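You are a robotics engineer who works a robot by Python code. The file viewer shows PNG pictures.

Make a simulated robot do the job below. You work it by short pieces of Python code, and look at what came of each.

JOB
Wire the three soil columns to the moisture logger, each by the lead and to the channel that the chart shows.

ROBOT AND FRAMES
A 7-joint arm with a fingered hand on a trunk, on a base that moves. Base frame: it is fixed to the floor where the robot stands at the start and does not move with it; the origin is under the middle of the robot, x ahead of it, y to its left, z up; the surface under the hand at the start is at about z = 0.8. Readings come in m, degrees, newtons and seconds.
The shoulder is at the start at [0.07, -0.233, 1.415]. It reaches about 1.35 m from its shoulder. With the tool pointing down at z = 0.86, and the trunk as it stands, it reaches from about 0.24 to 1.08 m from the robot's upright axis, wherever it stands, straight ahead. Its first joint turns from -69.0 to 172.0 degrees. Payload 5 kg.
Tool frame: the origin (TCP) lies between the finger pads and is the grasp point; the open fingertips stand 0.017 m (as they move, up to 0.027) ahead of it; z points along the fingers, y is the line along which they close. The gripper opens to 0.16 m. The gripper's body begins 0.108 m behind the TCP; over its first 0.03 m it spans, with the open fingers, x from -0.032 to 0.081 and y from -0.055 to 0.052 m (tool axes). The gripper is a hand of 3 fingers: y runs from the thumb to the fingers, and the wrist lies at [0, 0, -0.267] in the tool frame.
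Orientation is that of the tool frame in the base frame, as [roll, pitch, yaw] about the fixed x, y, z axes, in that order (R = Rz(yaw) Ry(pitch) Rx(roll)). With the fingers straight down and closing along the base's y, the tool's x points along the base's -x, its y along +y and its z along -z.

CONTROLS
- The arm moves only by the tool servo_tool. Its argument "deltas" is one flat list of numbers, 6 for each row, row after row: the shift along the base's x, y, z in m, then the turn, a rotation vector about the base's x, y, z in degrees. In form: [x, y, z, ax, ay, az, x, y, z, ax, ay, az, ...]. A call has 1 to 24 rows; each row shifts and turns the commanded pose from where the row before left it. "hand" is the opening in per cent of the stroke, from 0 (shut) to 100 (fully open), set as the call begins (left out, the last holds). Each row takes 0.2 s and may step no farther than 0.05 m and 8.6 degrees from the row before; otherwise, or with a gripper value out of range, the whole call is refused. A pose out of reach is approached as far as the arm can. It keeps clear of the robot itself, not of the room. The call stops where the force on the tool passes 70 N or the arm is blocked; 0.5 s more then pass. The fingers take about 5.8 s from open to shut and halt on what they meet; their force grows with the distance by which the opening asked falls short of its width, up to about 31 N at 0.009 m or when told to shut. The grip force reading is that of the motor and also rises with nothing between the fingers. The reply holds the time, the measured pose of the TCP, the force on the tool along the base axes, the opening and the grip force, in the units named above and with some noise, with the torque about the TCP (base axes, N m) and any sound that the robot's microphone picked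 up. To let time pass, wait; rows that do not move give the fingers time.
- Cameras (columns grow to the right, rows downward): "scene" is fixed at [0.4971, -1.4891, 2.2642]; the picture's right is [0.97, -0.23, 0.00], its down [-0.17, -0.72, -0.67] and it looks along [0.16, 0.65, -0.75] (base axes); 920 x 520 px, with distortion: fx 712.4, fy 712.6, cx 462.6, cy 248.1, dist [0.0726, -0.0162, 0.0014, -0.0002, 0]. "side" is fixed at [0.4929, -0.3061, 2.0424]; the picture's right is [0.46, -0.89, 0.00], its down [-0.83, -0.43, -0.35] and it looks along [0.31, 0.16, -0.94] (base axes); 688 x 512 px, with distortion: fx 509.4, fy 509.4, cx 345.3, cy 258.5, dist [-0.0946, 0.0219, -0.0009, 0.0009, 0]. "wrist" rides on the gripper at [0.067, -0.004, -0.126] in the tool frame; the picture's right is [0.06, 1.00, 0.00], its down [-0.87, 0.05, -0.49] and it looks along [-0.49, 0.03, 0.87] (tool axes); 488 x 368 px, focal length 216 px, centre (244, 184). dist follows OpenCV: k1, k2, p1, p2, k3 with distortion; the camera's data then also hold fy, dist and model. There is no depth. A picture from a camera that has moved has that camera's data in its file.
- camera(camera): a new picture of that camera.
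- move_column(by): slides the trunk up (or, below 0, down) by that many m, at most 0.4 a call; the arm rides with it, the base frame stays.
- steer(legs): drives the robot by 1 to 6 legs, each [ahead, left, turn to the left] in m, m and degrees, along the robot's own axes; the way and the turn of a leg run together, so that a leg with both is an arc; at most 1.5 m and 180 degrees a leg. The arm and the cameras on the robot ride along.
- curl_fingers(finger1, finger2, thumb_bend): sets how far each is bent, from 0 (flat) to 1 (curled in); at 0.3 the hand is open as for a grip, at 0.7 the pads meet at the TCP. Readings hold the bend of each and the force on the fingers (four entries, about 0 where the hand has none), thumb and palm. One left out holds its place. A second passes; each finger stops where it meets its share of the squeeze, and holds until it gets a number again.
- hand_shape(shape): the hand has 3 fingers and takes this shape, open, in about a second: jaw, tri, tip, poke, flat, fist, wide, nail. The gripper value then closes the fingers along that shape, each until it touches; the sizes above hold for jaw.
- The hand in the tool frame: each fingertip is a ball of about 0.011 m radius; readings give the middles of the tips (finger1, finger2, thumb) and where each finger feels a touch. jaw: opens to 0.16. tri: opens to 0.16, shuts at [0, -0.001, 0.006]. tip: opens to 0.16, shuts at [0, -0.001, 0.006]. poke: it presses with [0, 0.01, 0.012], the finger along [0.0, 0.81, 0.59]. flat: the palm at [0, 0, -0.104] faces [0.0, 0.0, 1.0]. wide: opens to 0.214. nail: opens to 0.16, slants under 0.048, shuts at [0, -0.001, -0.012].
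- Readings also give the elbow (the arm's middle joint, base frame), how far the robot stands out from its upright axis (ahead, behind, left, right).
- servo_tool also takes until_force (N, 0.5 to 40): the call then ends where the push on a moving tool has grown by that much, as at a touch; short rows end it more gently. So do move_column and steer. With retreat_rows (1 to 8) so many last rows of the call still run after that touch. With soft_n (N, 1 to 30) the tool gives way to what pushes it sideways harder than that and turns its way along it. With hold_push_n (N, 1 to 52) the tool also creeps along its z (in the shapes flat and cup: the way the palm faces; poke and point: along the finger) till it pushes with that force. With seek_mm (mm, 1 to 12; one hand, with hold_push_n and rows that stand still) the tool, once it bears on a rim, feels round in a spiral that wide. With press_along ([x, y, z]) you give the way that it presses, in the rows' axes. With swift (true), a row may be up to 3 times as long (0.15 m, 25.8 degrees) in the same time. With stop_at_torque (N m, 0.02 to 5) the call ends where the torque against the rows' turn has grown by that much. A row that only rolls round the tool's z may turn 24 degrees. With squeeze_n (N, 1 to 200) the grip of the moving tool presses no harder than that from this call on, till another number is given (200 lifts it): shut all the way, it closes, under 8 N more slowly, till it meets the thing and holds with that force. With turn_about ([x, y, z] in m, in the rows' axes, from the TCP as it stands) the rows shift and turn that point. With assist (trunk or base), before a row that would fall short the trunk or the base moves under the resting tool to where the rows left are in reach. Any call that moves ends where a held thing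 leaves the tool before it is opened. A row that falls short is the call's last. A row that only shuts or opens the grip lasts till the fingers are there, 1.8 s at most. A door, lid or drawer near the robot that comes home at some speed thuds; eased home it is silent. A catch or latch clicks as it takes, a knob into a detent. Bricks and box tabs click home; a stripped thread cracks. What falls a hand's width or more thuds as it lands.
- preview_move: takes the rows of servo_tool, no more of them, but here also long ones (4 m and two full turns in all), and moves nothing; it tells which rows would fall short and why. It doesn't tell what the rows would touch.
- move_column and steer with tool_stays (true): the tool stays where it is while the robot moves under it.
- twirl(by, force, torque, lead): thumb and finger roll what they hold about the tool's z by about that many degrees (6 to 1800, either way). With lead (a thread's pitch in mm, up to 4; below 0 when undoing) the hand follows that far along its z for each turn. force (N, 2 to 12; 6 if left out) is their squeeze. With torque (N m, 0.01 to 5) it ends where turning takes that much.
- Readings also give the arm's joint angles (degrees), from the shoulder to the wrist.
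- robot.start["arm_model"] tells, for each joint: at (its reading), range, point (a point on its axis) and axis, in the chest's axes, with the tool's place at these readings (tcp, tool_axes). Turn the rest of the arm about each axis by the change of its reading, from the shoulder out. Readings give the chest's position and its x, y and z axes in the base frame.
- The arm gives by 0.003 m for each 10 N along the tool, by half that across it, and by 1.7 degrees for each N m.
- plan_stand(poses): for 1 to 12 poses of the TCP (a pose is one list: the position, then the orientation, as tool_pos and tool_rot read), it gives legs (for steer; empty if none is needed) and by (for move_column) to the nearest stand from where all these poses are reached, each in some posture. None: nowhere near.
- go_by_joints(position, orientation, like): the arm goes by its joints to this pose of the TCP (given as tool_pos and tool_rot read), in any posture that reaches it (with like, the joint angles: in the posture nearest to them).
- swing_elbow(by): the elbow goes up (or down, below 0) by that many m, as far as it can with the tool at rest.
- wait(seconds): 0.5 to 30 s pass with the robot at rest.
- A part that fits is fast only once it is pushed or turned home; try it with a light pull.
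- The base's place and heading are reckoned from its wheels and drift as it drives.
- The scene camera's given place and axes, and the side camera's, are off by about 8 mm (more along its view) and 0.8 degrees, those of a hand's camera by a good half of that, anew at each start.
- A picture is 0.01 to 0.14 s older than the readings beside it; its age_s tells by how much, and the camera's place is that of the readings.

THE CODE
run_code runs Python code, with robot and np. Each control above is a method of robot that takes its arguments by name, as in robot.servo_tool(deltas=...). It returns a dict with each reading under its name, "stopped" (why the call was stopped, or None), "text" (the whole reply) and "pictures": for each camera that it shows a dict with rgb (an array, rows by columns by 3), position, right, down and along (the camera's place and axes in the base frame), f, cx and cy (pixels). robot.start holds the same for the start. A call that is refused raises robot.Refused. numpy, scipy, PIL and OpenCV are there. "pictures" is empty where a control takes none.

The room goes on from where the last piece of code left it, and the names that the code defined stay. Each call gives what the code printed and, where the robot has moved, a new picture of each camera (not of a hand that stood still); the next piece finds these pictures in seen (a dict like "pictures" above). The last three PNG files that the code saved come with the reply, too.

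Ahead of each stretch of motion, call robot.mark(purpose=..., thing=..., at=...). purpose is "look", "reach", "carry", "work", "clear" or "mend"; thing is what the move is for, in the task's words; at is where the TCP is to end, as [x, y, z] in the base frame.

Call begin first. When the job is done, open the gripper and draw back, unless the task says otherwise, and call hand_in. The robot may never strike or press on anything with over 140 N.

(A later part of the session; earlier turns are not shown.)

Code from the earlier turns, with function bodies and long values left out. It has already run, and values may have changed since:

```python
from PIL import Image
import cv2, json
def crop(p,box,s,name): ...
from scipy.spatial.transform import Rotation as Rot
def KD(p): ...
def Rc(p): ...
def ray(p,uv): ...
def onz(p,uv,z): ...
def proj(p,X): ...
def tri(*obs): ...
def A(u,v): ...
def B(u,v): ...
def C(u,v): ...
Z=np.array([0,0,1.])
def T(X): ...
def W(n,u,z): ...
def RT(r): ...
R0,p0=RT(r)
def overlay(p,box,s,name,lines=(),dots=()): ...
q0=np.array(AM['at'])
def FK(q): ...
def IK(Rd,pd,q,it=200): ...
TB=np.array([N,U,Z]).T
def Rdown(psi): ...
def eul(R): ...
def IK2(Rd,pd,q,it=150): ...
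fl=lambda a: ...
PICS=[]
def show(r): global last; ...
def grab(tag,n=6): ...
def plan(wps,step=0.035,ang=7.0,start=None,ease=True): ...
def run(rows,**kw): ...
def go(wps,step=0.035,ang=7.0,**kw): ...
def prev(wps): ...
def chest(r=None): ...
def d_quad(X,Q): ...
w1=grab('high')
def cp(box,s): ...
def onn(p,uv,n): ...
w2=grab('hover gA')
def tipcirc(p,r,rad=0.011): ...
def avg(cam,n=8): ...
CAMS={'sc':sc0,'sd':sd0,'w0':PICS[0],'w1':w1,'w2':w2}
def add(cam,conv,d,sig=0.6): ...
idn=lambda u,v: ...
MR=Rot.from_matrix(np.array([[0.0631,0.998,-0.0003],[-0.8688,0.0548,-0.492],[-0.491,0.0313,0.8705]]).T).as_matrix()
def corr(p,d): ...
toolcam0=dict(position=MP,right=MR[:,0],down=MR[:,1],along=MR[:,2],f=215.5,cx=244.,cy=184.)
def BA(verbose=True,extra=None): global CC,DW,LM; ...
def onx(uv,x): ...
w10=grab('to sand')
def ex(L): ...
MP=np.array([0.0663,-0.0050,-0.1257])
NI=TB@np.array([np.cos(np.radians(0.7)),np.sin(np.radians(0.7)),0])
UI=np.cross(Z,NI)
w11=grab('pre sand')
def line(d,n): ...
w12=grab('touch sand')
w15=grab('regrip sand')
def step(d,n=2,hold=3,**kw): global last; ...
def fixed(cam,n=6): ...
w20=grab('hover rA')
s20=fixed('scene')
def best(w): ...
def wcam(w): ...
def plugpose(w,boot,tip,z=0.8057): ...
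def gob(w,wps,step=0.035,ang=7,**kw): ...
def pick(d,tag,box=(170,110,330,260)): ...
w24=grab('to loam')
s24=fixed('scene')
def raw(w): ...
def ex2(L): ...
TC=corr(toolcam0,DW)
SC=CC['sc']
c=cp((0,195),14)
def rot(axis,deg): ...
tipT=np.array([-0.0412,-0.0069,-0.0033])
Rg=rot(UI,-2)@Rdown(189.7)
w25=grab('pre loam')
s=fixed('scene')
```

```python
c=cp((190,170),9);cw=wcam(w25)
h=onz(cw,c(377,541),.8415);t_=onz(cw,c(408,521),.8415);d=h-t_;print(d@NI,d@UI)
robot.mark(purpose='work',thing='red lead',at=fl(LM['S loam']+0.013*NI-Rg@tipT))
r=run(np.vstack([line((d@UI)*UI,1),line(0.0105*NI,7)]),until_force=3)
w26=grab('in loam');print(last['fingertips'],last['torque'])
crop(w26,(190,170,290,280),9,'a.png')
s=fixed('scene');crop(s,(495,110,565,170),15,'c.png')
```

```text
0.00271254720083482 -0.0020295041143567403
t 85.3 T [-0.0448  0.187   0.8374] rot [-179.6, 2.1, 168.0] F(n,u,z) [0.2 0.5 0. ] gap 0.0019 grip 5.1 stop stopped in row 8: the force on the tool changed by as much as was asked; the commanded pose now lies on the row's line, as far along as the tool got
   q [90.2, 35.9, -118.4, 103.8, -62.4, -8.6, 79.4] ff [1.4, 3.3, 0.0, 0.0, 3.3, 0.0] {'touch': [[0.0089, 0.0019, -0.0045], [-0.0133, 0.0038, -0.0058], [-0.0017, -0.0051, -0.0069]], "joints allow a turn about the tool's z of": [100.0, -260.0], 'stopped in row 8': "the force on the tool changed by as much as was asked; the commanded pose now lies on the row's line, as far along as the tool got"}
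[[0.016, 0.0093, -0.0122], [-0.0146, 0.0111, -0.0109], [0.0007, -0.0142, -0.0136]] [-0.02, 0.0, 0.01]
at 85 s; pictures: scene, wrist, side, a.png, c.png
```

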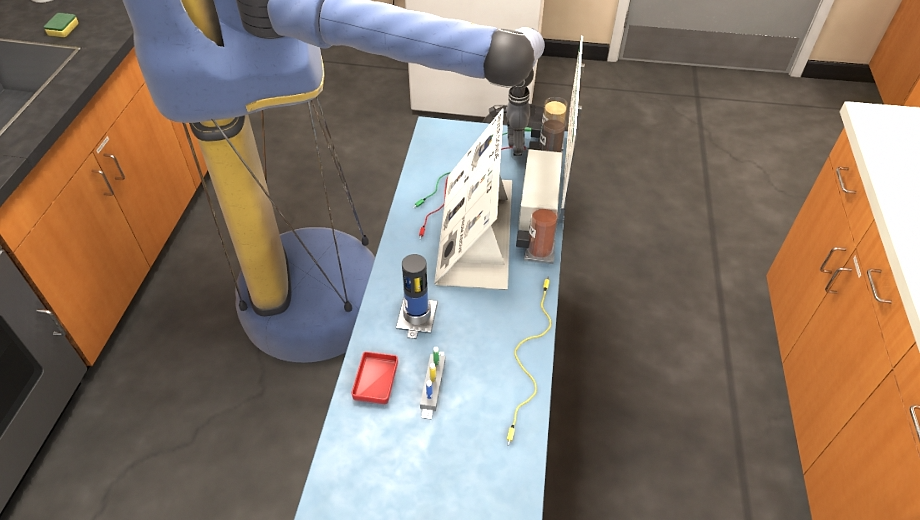

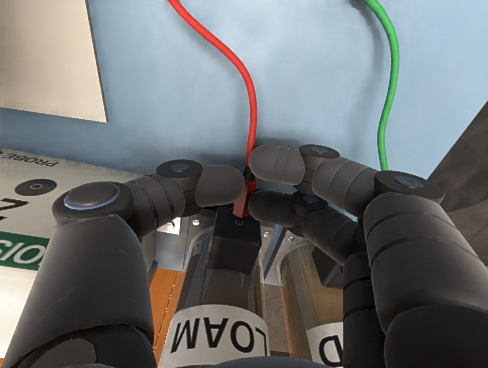

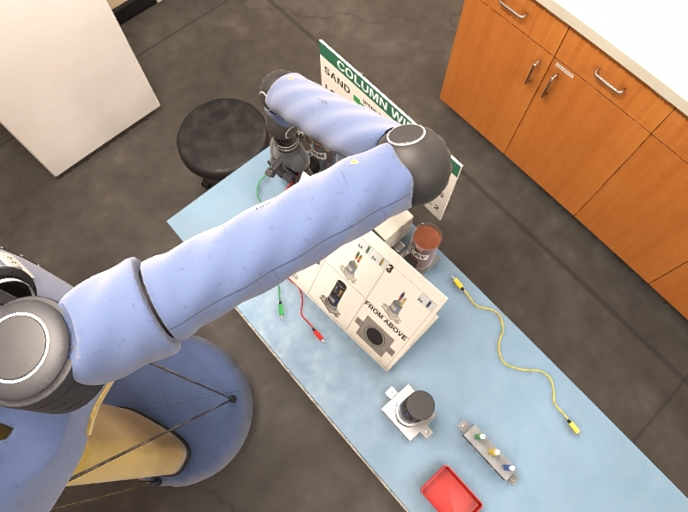

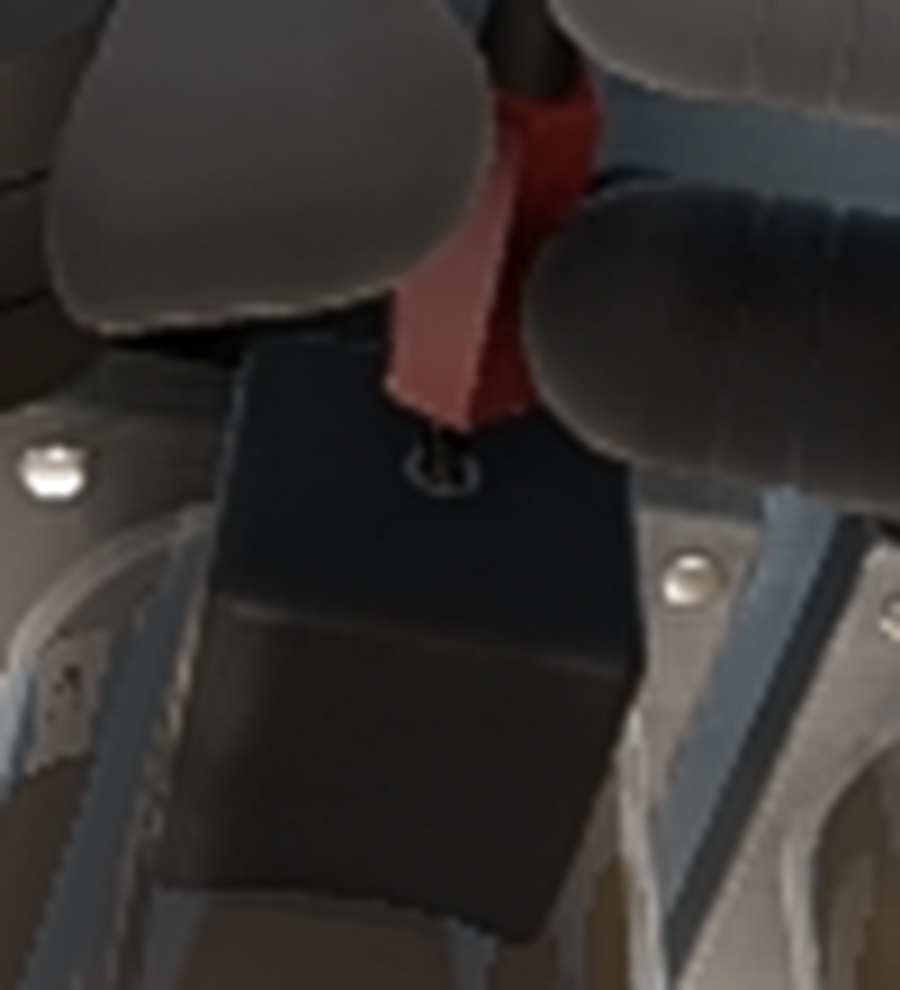

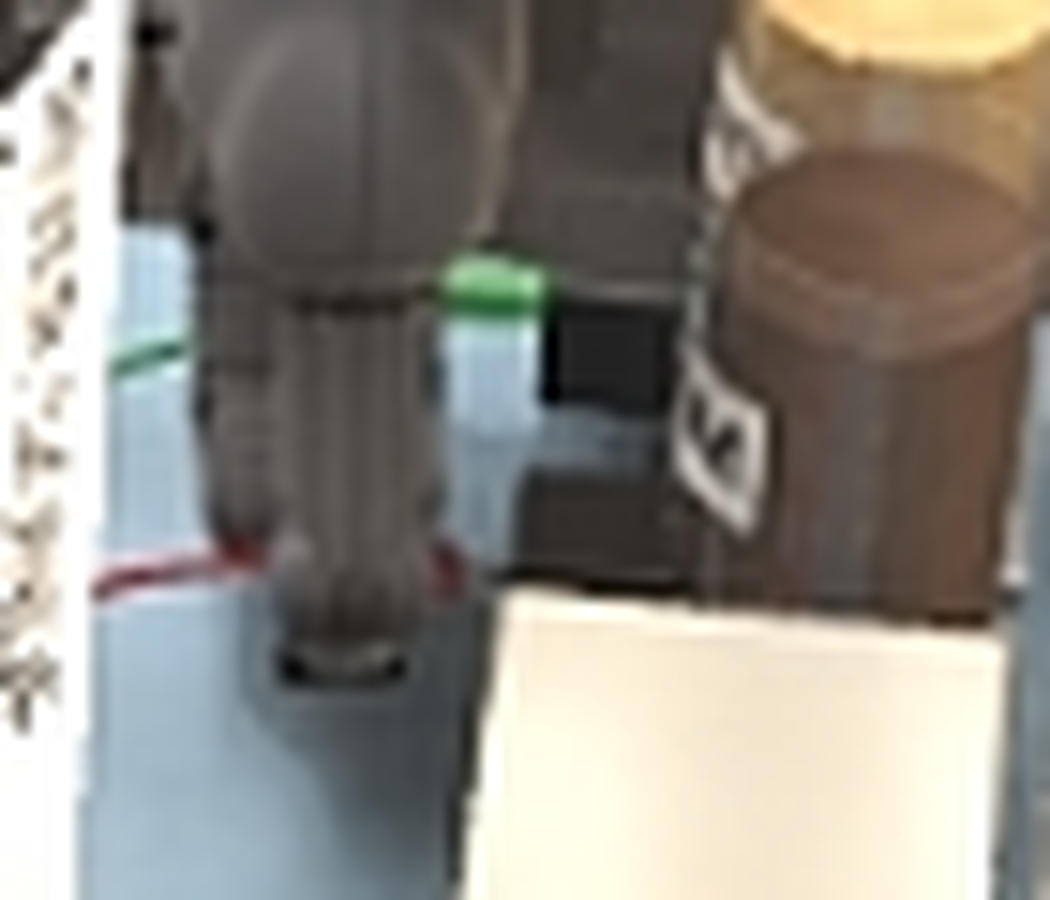

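```python
F=step(0.0015*NI+0.001*UI,squeeze_n=12);print(last.get('touch'))
if last['finger forces'][4]>5:
    F=step(0.0015*NI,squeeze_n=20);print(last.get('touch'),last['grip_force'])
w27=grab('in loam2');crop(w27,(190,170,290,280),9,'a.png')
s=fixed('scene');crop(s,(495,110,565,170),15,'c.png')
```

```text
86.3 [-0.0447  0.1872  0.837 ] [-179.6, 1.9, 167.8] F [-2.8 -0.6  0.3] M [ 0.01 -0.04  0.01] ff [4.8, 7.1, 0.1, 0.0, 11.4, 0.0] None []
[[0.0096, 0.0016, -0.0043], [-0.0112, 0.0024, -0.0042], [-0.0035, -0.0052, -0.0058]]
87.4 [-0.0426  0.1872  0.8378] [-179.6, 1.9, 167.7] F [-3.2 -1.7 -0.2] M [ 0.01 -0.01 -0.06] ff [7.7, 9.7, 0.1, 0.1, 17.9, 0.0] None []
[[0.009, 0.0014, -0.0056], [-0.0113, 0.0028, -0.0032], [-0.0035, -0.0063, -0.0043]] 20.1
at 87 s; pictures: scene, wrist, side, a.png, c.png
```

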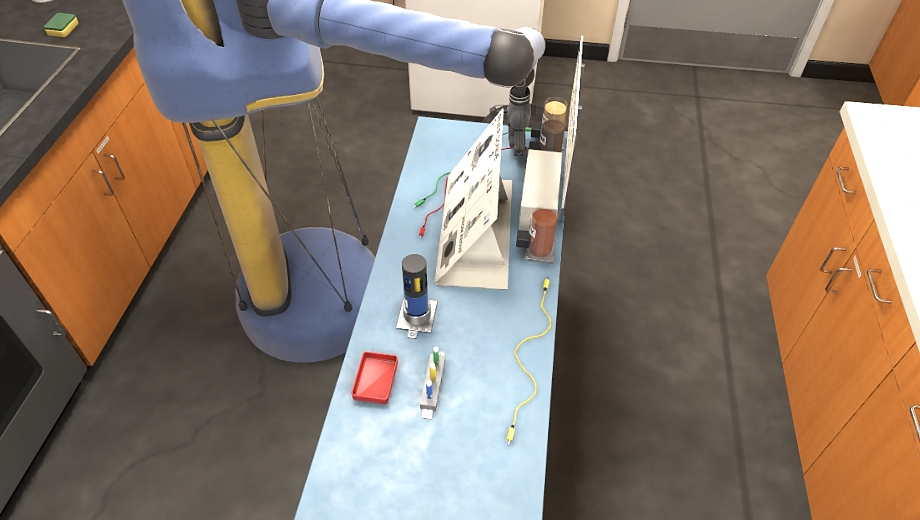

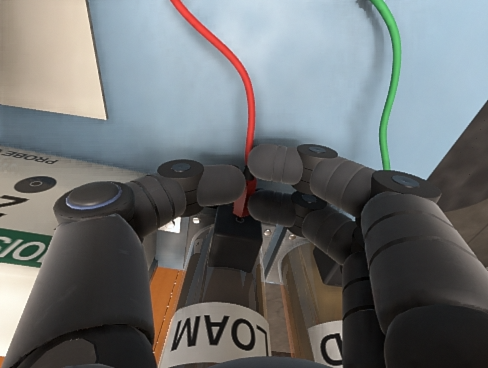

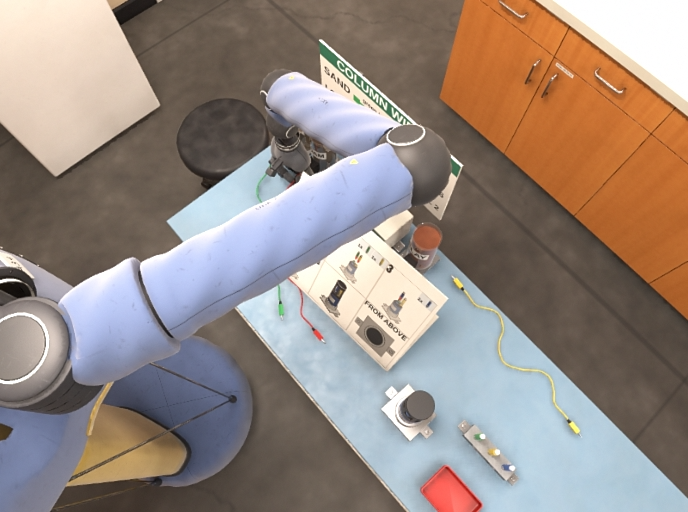

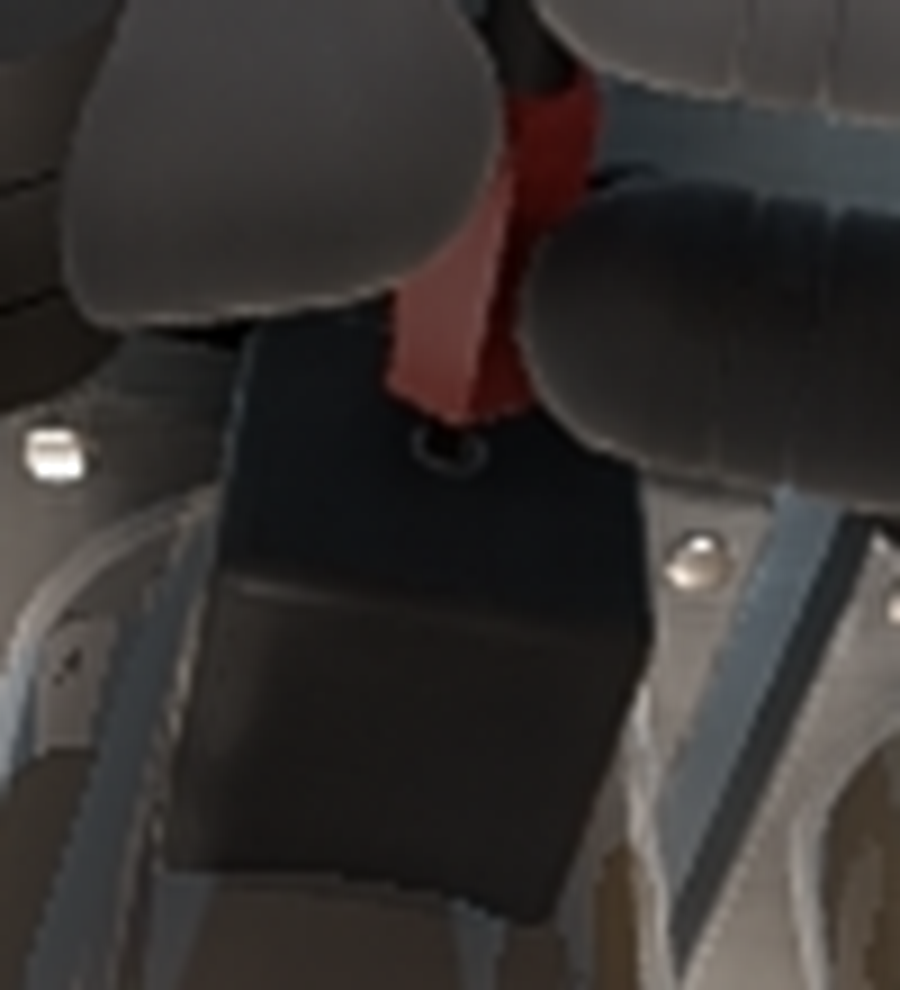

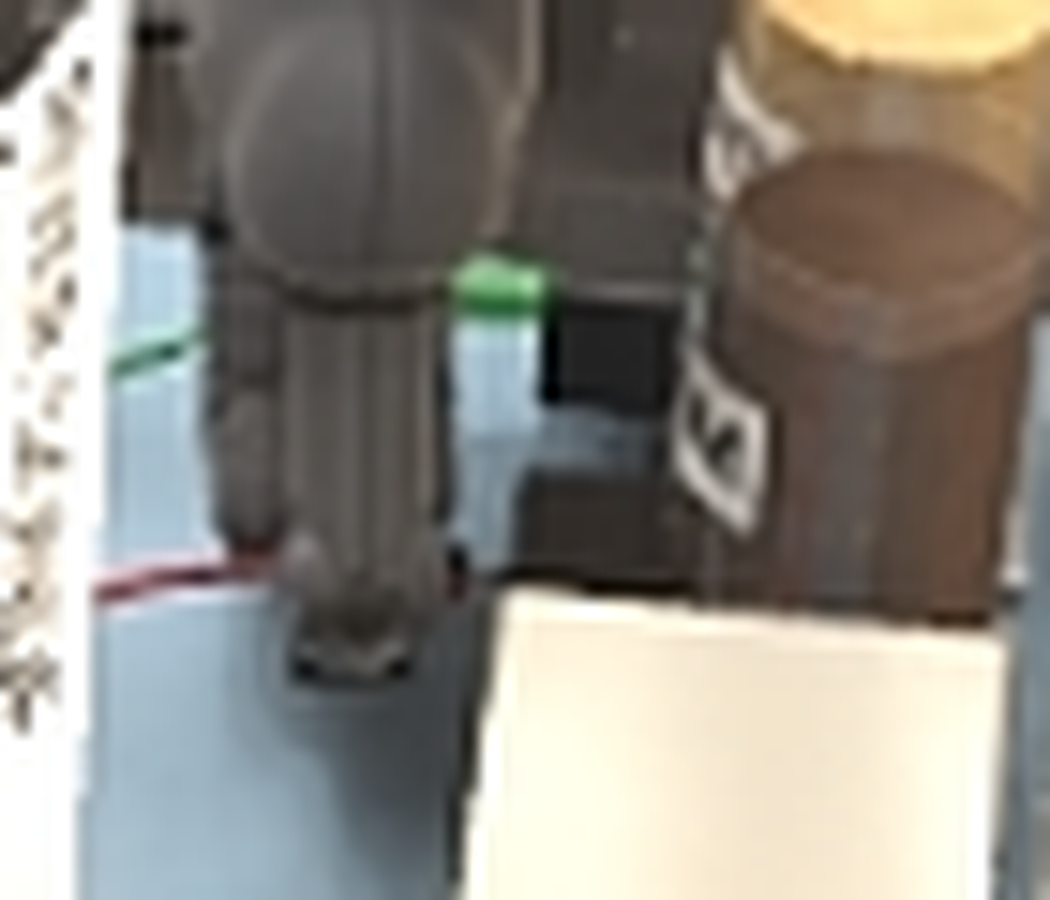

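```python
def home(F,maxn=8,dn=0.002,lim=15):
    snap=False
    for i in range(maxn):
        F=step((0.0015 if snap else dn)*NI+np.clip(F[1]*0.00025,-.0008,.0008)*UI+np.clip(F[2]*0.00025,-.0008,.0008)*Z,n=2,hold=2)
        snap|='snap' in last['text']
        if F[0]<-(12.5 if snap else lim) or last['stopped'] or last['finger forces'][4]<3: break
    return F,snap
def pull(F):
    F=step(-(1.5-F[0])/3000*NI,n=3)
    if F[0]<1.0: F=step(-(2.0-F[0])/3400*NI,n=1)
    return F
F,snap=home(F)
w28=grab('home loam');crop(w28,(190,170,290,280),9,'a.png')
s=fixed('scene');crop(s,(495,110,565,170),15,'c.png')
```

```text
88.3 [-0.0431  0.1874  0.8382] [-179.6, 1.9, 167.8] F [-4.6  0.  -0.4] M [-0.01  0.02 -0.01] ff [8.7, 10.4, 0.1, 0.1, 17.4, 0.0] None []
89.2 [-0.0408  0.1866  0.8369] [-179.6, 1.9, 167.8] F [-9.2 -0.5  0.8] M [ 0.02 -0.13 -0.01] ff [10.1, 11.1, 0.0, 0.0, 17.3, 0.0] None []
90.1 [-0.04    0.1865  0.8369] [-179.6, 1.9, 167.9] F [-14.4   0.    0.3] M [-0.03 -0.1  -0.02] ff [11.1, 11.5, 0.1, 0.0, 17.0, 0.1] None []
91.0 [-0.0389  0.1872  0.8362] [-179.6, 1.8, 167.9] F [-15.8   0.2   0.7] M [-0.01 -0.12 -0.06] ff [11.5, 11.4, 0.0, 0.0, 17.0, 0.0] None []
at 91 s; pictures: scene, wrist, side, a.png, c.png
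```

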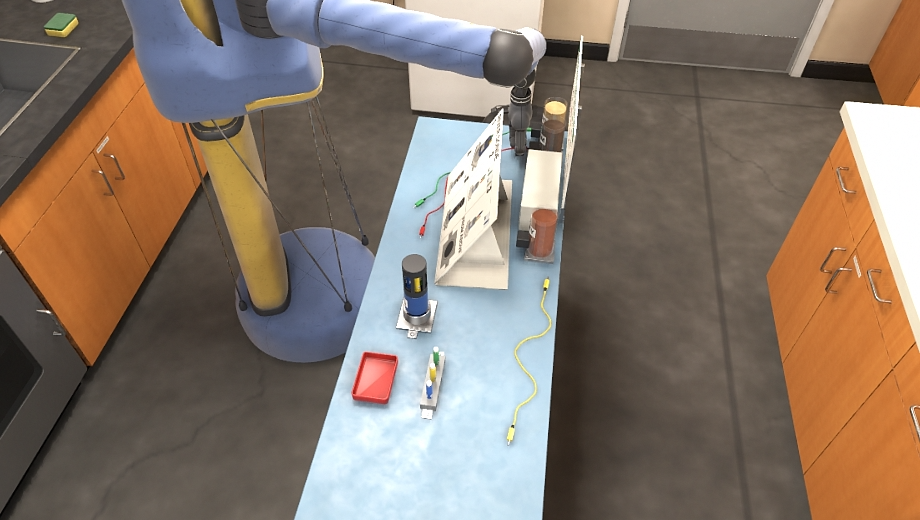

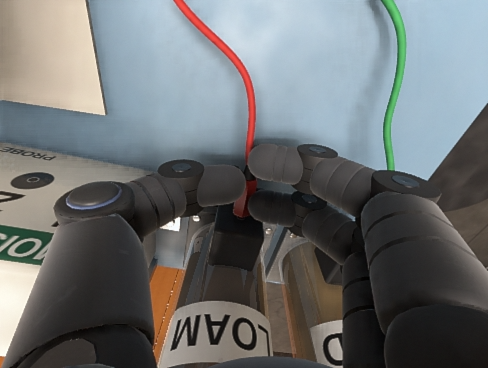

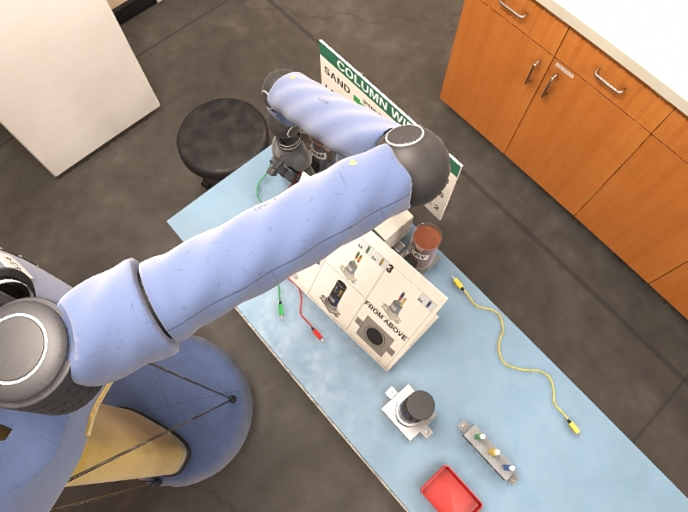

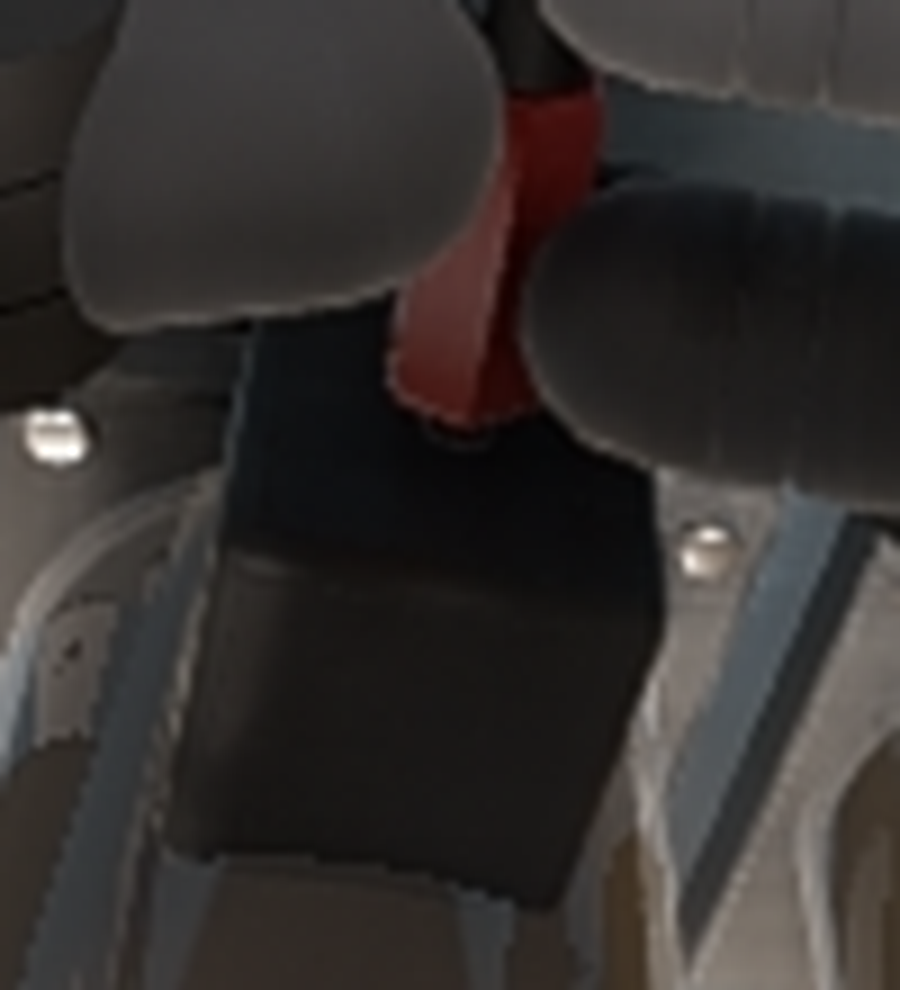

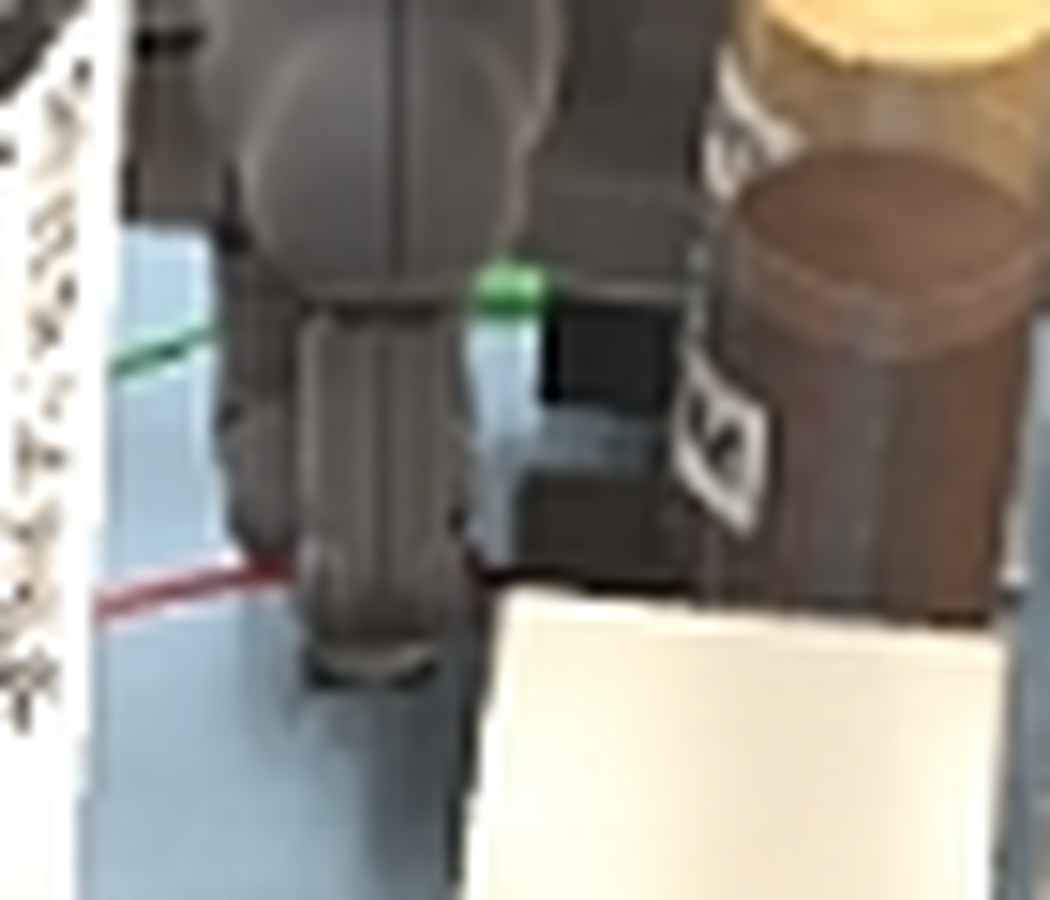

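```python
F,snap=home(F,maxn=5,dn=0.0015,lim=23)
w28=grab('home loam');crop(w28,(190,170,290,280),9,'a.png')
s=fixed('scene');crop(s,(495,110,565,170),15,'c.png')
```

```text
91.9 [-0.0377  0.1865  0.837 ] [-179.6, 1.8, 167.9] F [-16.9  -0.2   0.2] M [-0.   -0.11 -0.07] ff [12.4, 11.1, 0.0, 0.0, 17.6, 0.0] None []
92.8 [-0.0365  0.1869  0.8359] [-179.6, 1.9, 167.9] F [-16.    1.8   1.2] M [ 0.02 -0.08 -0.08] ff [12.2, 11.7, 0.0, 0.0, 17.4, 0.0] None []
93.7 [-0.0343  0.1874  0.837 ] [-179.6, 1.9, 167.8] F [-13.8   0.1   0.8] M [ 0.01 -0.09 -0.07] ff [11.5, 11.2, 0.0, 0.0, 18.2, 0.0] None ['heard: snap']
at 94 s; pictures: scene, wrist, side, a.png, c.png
```

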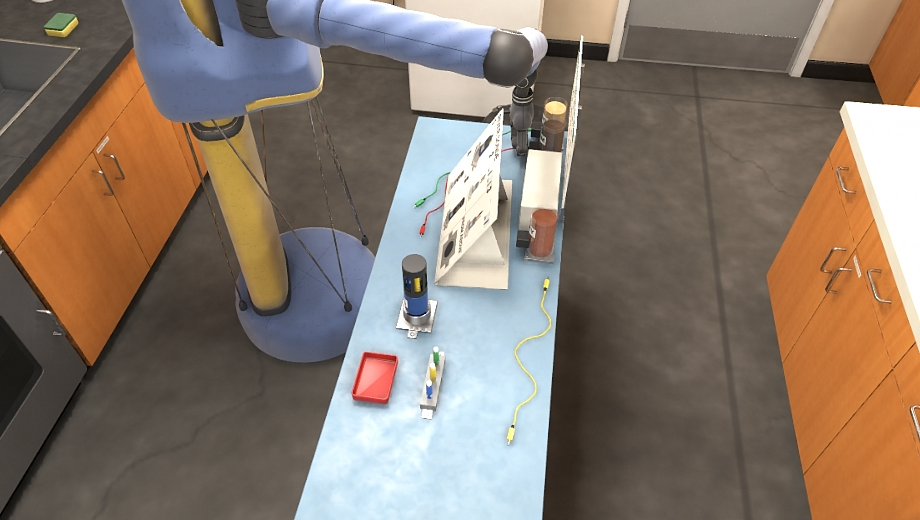

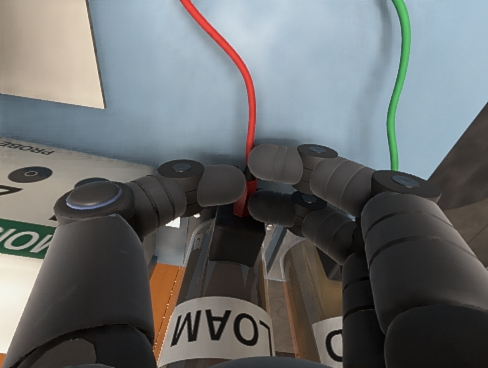

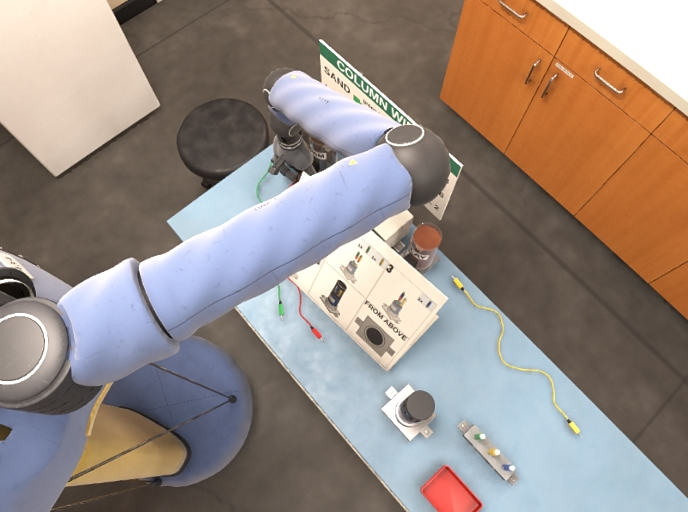

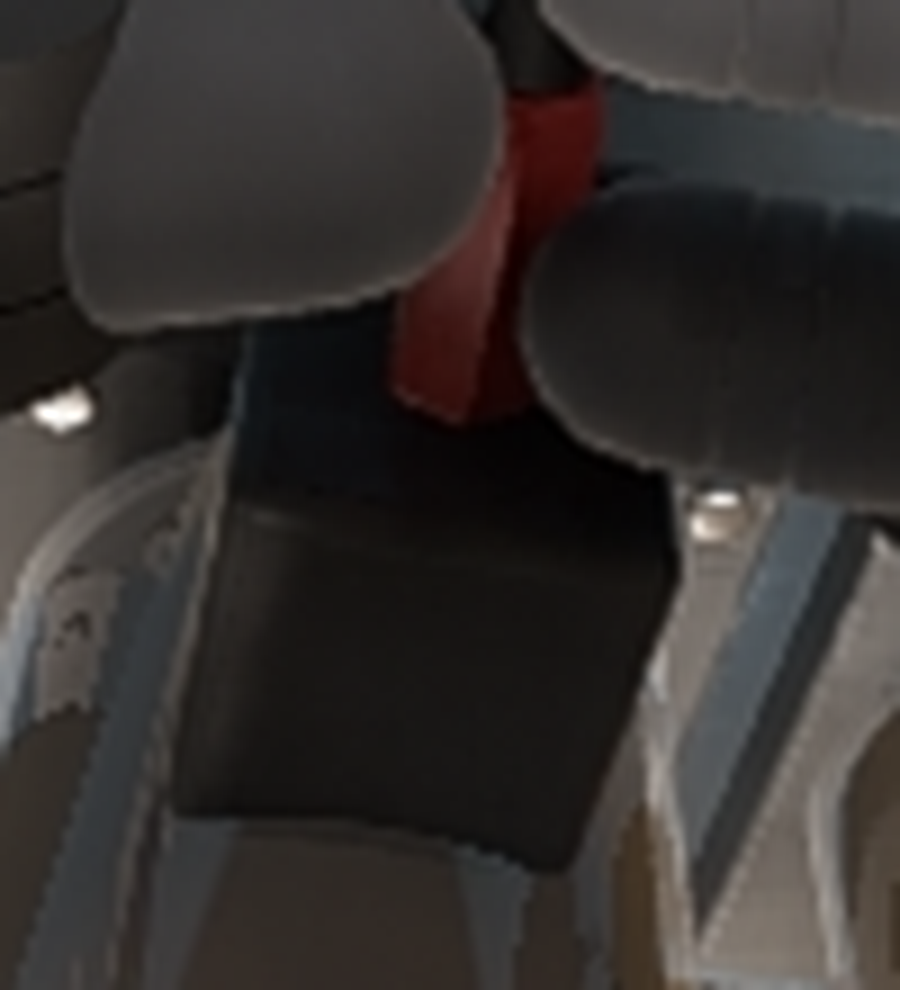

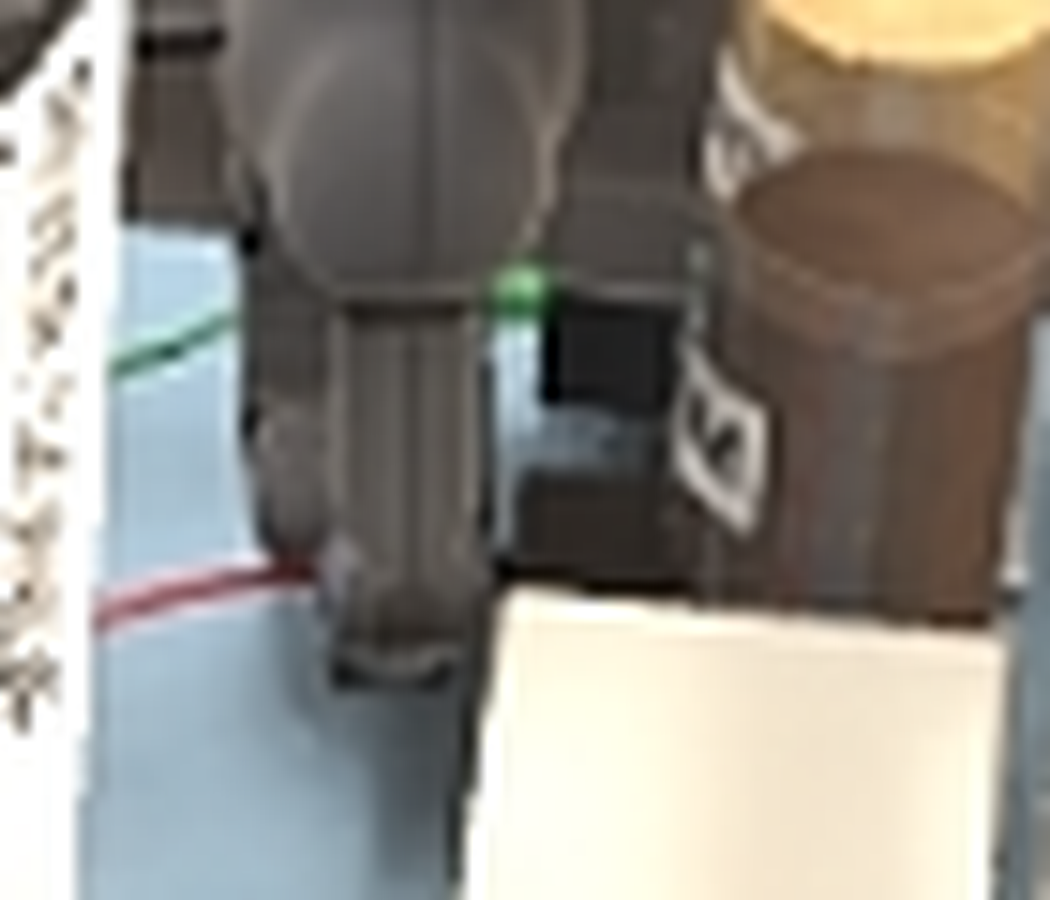

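```python
F=step(0.0013*NI,n=1,hold=2)
F=pull(F)
w29=grab('pull loam')
def onplane(p,uv,P0,nrm):
    o,d=ray(p,uv);return o+d*((P0-o)@nrm)/(d@nrm)
pu=LM['poster TL']-LM['poster TR'];pu[2]=0;pu/=np.linalg.norm(pu)
gR=onz(SC,B(497,937),0.8025);gRt=onplane(SC,B(443,785),gR,pu);gL=LM['gusL'];gLt=onplane(SC,cp((390,100),6)(667,478),gL,pu)
print(T(gR),T(gRt),T(gL),T(gLt),T(onplane(CC['w24'],cp((0,100),3.6)(77,0),gL,pu)))
HAND=[((0,-.0147,-.0128),(0,-.040,-.019),.0125,'thumb'),((0,-.040,-.019),(0,-.064,-.052),.014,'thumb'),((0,-.064,-.052),(0,-.035,-.115),.015,'thumb')]
for sx in (.015,-.015):
    HAND+=[((sx,.011,-.0115),(sx,.036,-.019),.0112,'f%+d'%np.sign(sx)),((sx,.036,-.019),(sx,.058,-.052),.0125,'f%+d'%np.sign(sx)),((sx,.058,-.052),(sx,.035,-.115),.0135,'f%+d'%np.sign(sx))]
HAND+=[((0,-.027,-.135),(0,.027,-.135),.031,'palm'),((.03,-.004,-.135),(.072,-.004,-.135),.014,'cam'),((-.036,0,-.15),(-.036,0,-.13),.013,'box'),((0,0,-.15),(0,0,-.26),.030,'neck'),((0,0,-.267),(0,0,-.268),.040,'j6')]
def spheres(R,p,q=None):
    S=[]
    for a,b_,r_,nm in HAND:
        a=np.array(a);b_=np.array(b_);n=max(2,int(np.linalg.norm(b_-a)/0.004))
        S+=[(p+R@(a+(b_-a)*t),r_,nm) for t in np.linspace(0,1,n)]
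    if q is not None:
        Rb,b=chest();Rf,pf,ps,_=FK(q);off=p-(Rb@pf+b);ps=ps@Rb.T+b+off
        S+=[(ps[5]+(ps[4]-ps[5])*t,.037,'l5') for t in np.linspace(0,1,8)]+[(ps[4],.046,'j5')]+[(ps[4]+(ps[3]-ps[4])*t,.05,'fore') for t in np.linspace(.1,1,12)]
    return S
def circ(pic,S):
    L=[]
    for X,rad,nm in S:
        d=X-pic['position'];d/=np.linalg.norm(d);a=np.cross(d,[0,0,1.]);a/=np.linalg.norm(a);b_=np.cross(d,a)
        L.append(([X+rad*(np.cos(k)*a+np.sin(k)*b_) for k in np.linspace(0,6.284,30)],(255,0,255)))
    return L
def outline(pic,box,s,name,S):
    im=Image.fromarray(pic['rgb']).crop(box); im=np.array(im.resize((int(im.width*s),int(im.height*s)),Image.LANCZOS))
    m=np.zeros(im.shape[:2],np.uint8)
    for L,_ in circ(pic,S): cv2.fillPoly(m,[((proj(pic,np.array(L))+.5-np.array(box[:2]))*s).round().astype(np.int32)],255)
    cv2.drawContours(im,cv2.findContours(m,cv2.RETR_LIST,cv2.CHAIN_APPROX_NONE)[0],-1,(255,0,255),1);Image.fromarray(im).save(name)
outline(SC,(300,110,430,360),4.5,'a.png',spheres(R0,p0,q0))
outline(s20,(395,20,485,160),8,'b.png',spheres(*best(w20),w20['read']['joint angles']))
sdn=fixed('side');outline(sdn,(240,60,350,200),8,'c.png',spheres(*best(w29),last['joint angles']))
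```

```text
94.4 [-0.0342  0.1875  0.8371] [-179.6, 1.8, 167.8] F [-16.2   0.    0.4] M [-0.01 -0.11 -0.07] ff [11.9, 11.1, 0.0, 0.0, 18.3, 0.1] None []
95.7 [-0.0343  0.1874  0.8372] [-179.6, 1.9, 167.8] F [-4.7  1.2 -0.1] M [-0.01 -0.01 -0.04] ff [10.0, 11.3, 0.0, 0.0, 17.6, 0.1] None []
96.6 [-0.0345  0.1874  0.8375] [-179.7, 1.9, 167.9] F [ 0.7  2.5 -0.6] M [-0.   -0.04 -0.03] ff [8.4, 11.5, 0.0, 0.0, 17.2, 0.0] None []
[-0.0273 -0.255   0.8025] [-0.0702 -0.2588  0.9468] [-0.0469 -0.0042  0.8015] [-0.0706 -0.0063  0.8788] [-0.1097 -0.0097  0.8022]
at 97 s; pictures: scene, wrist, side, a.png, b.png, c.png
```

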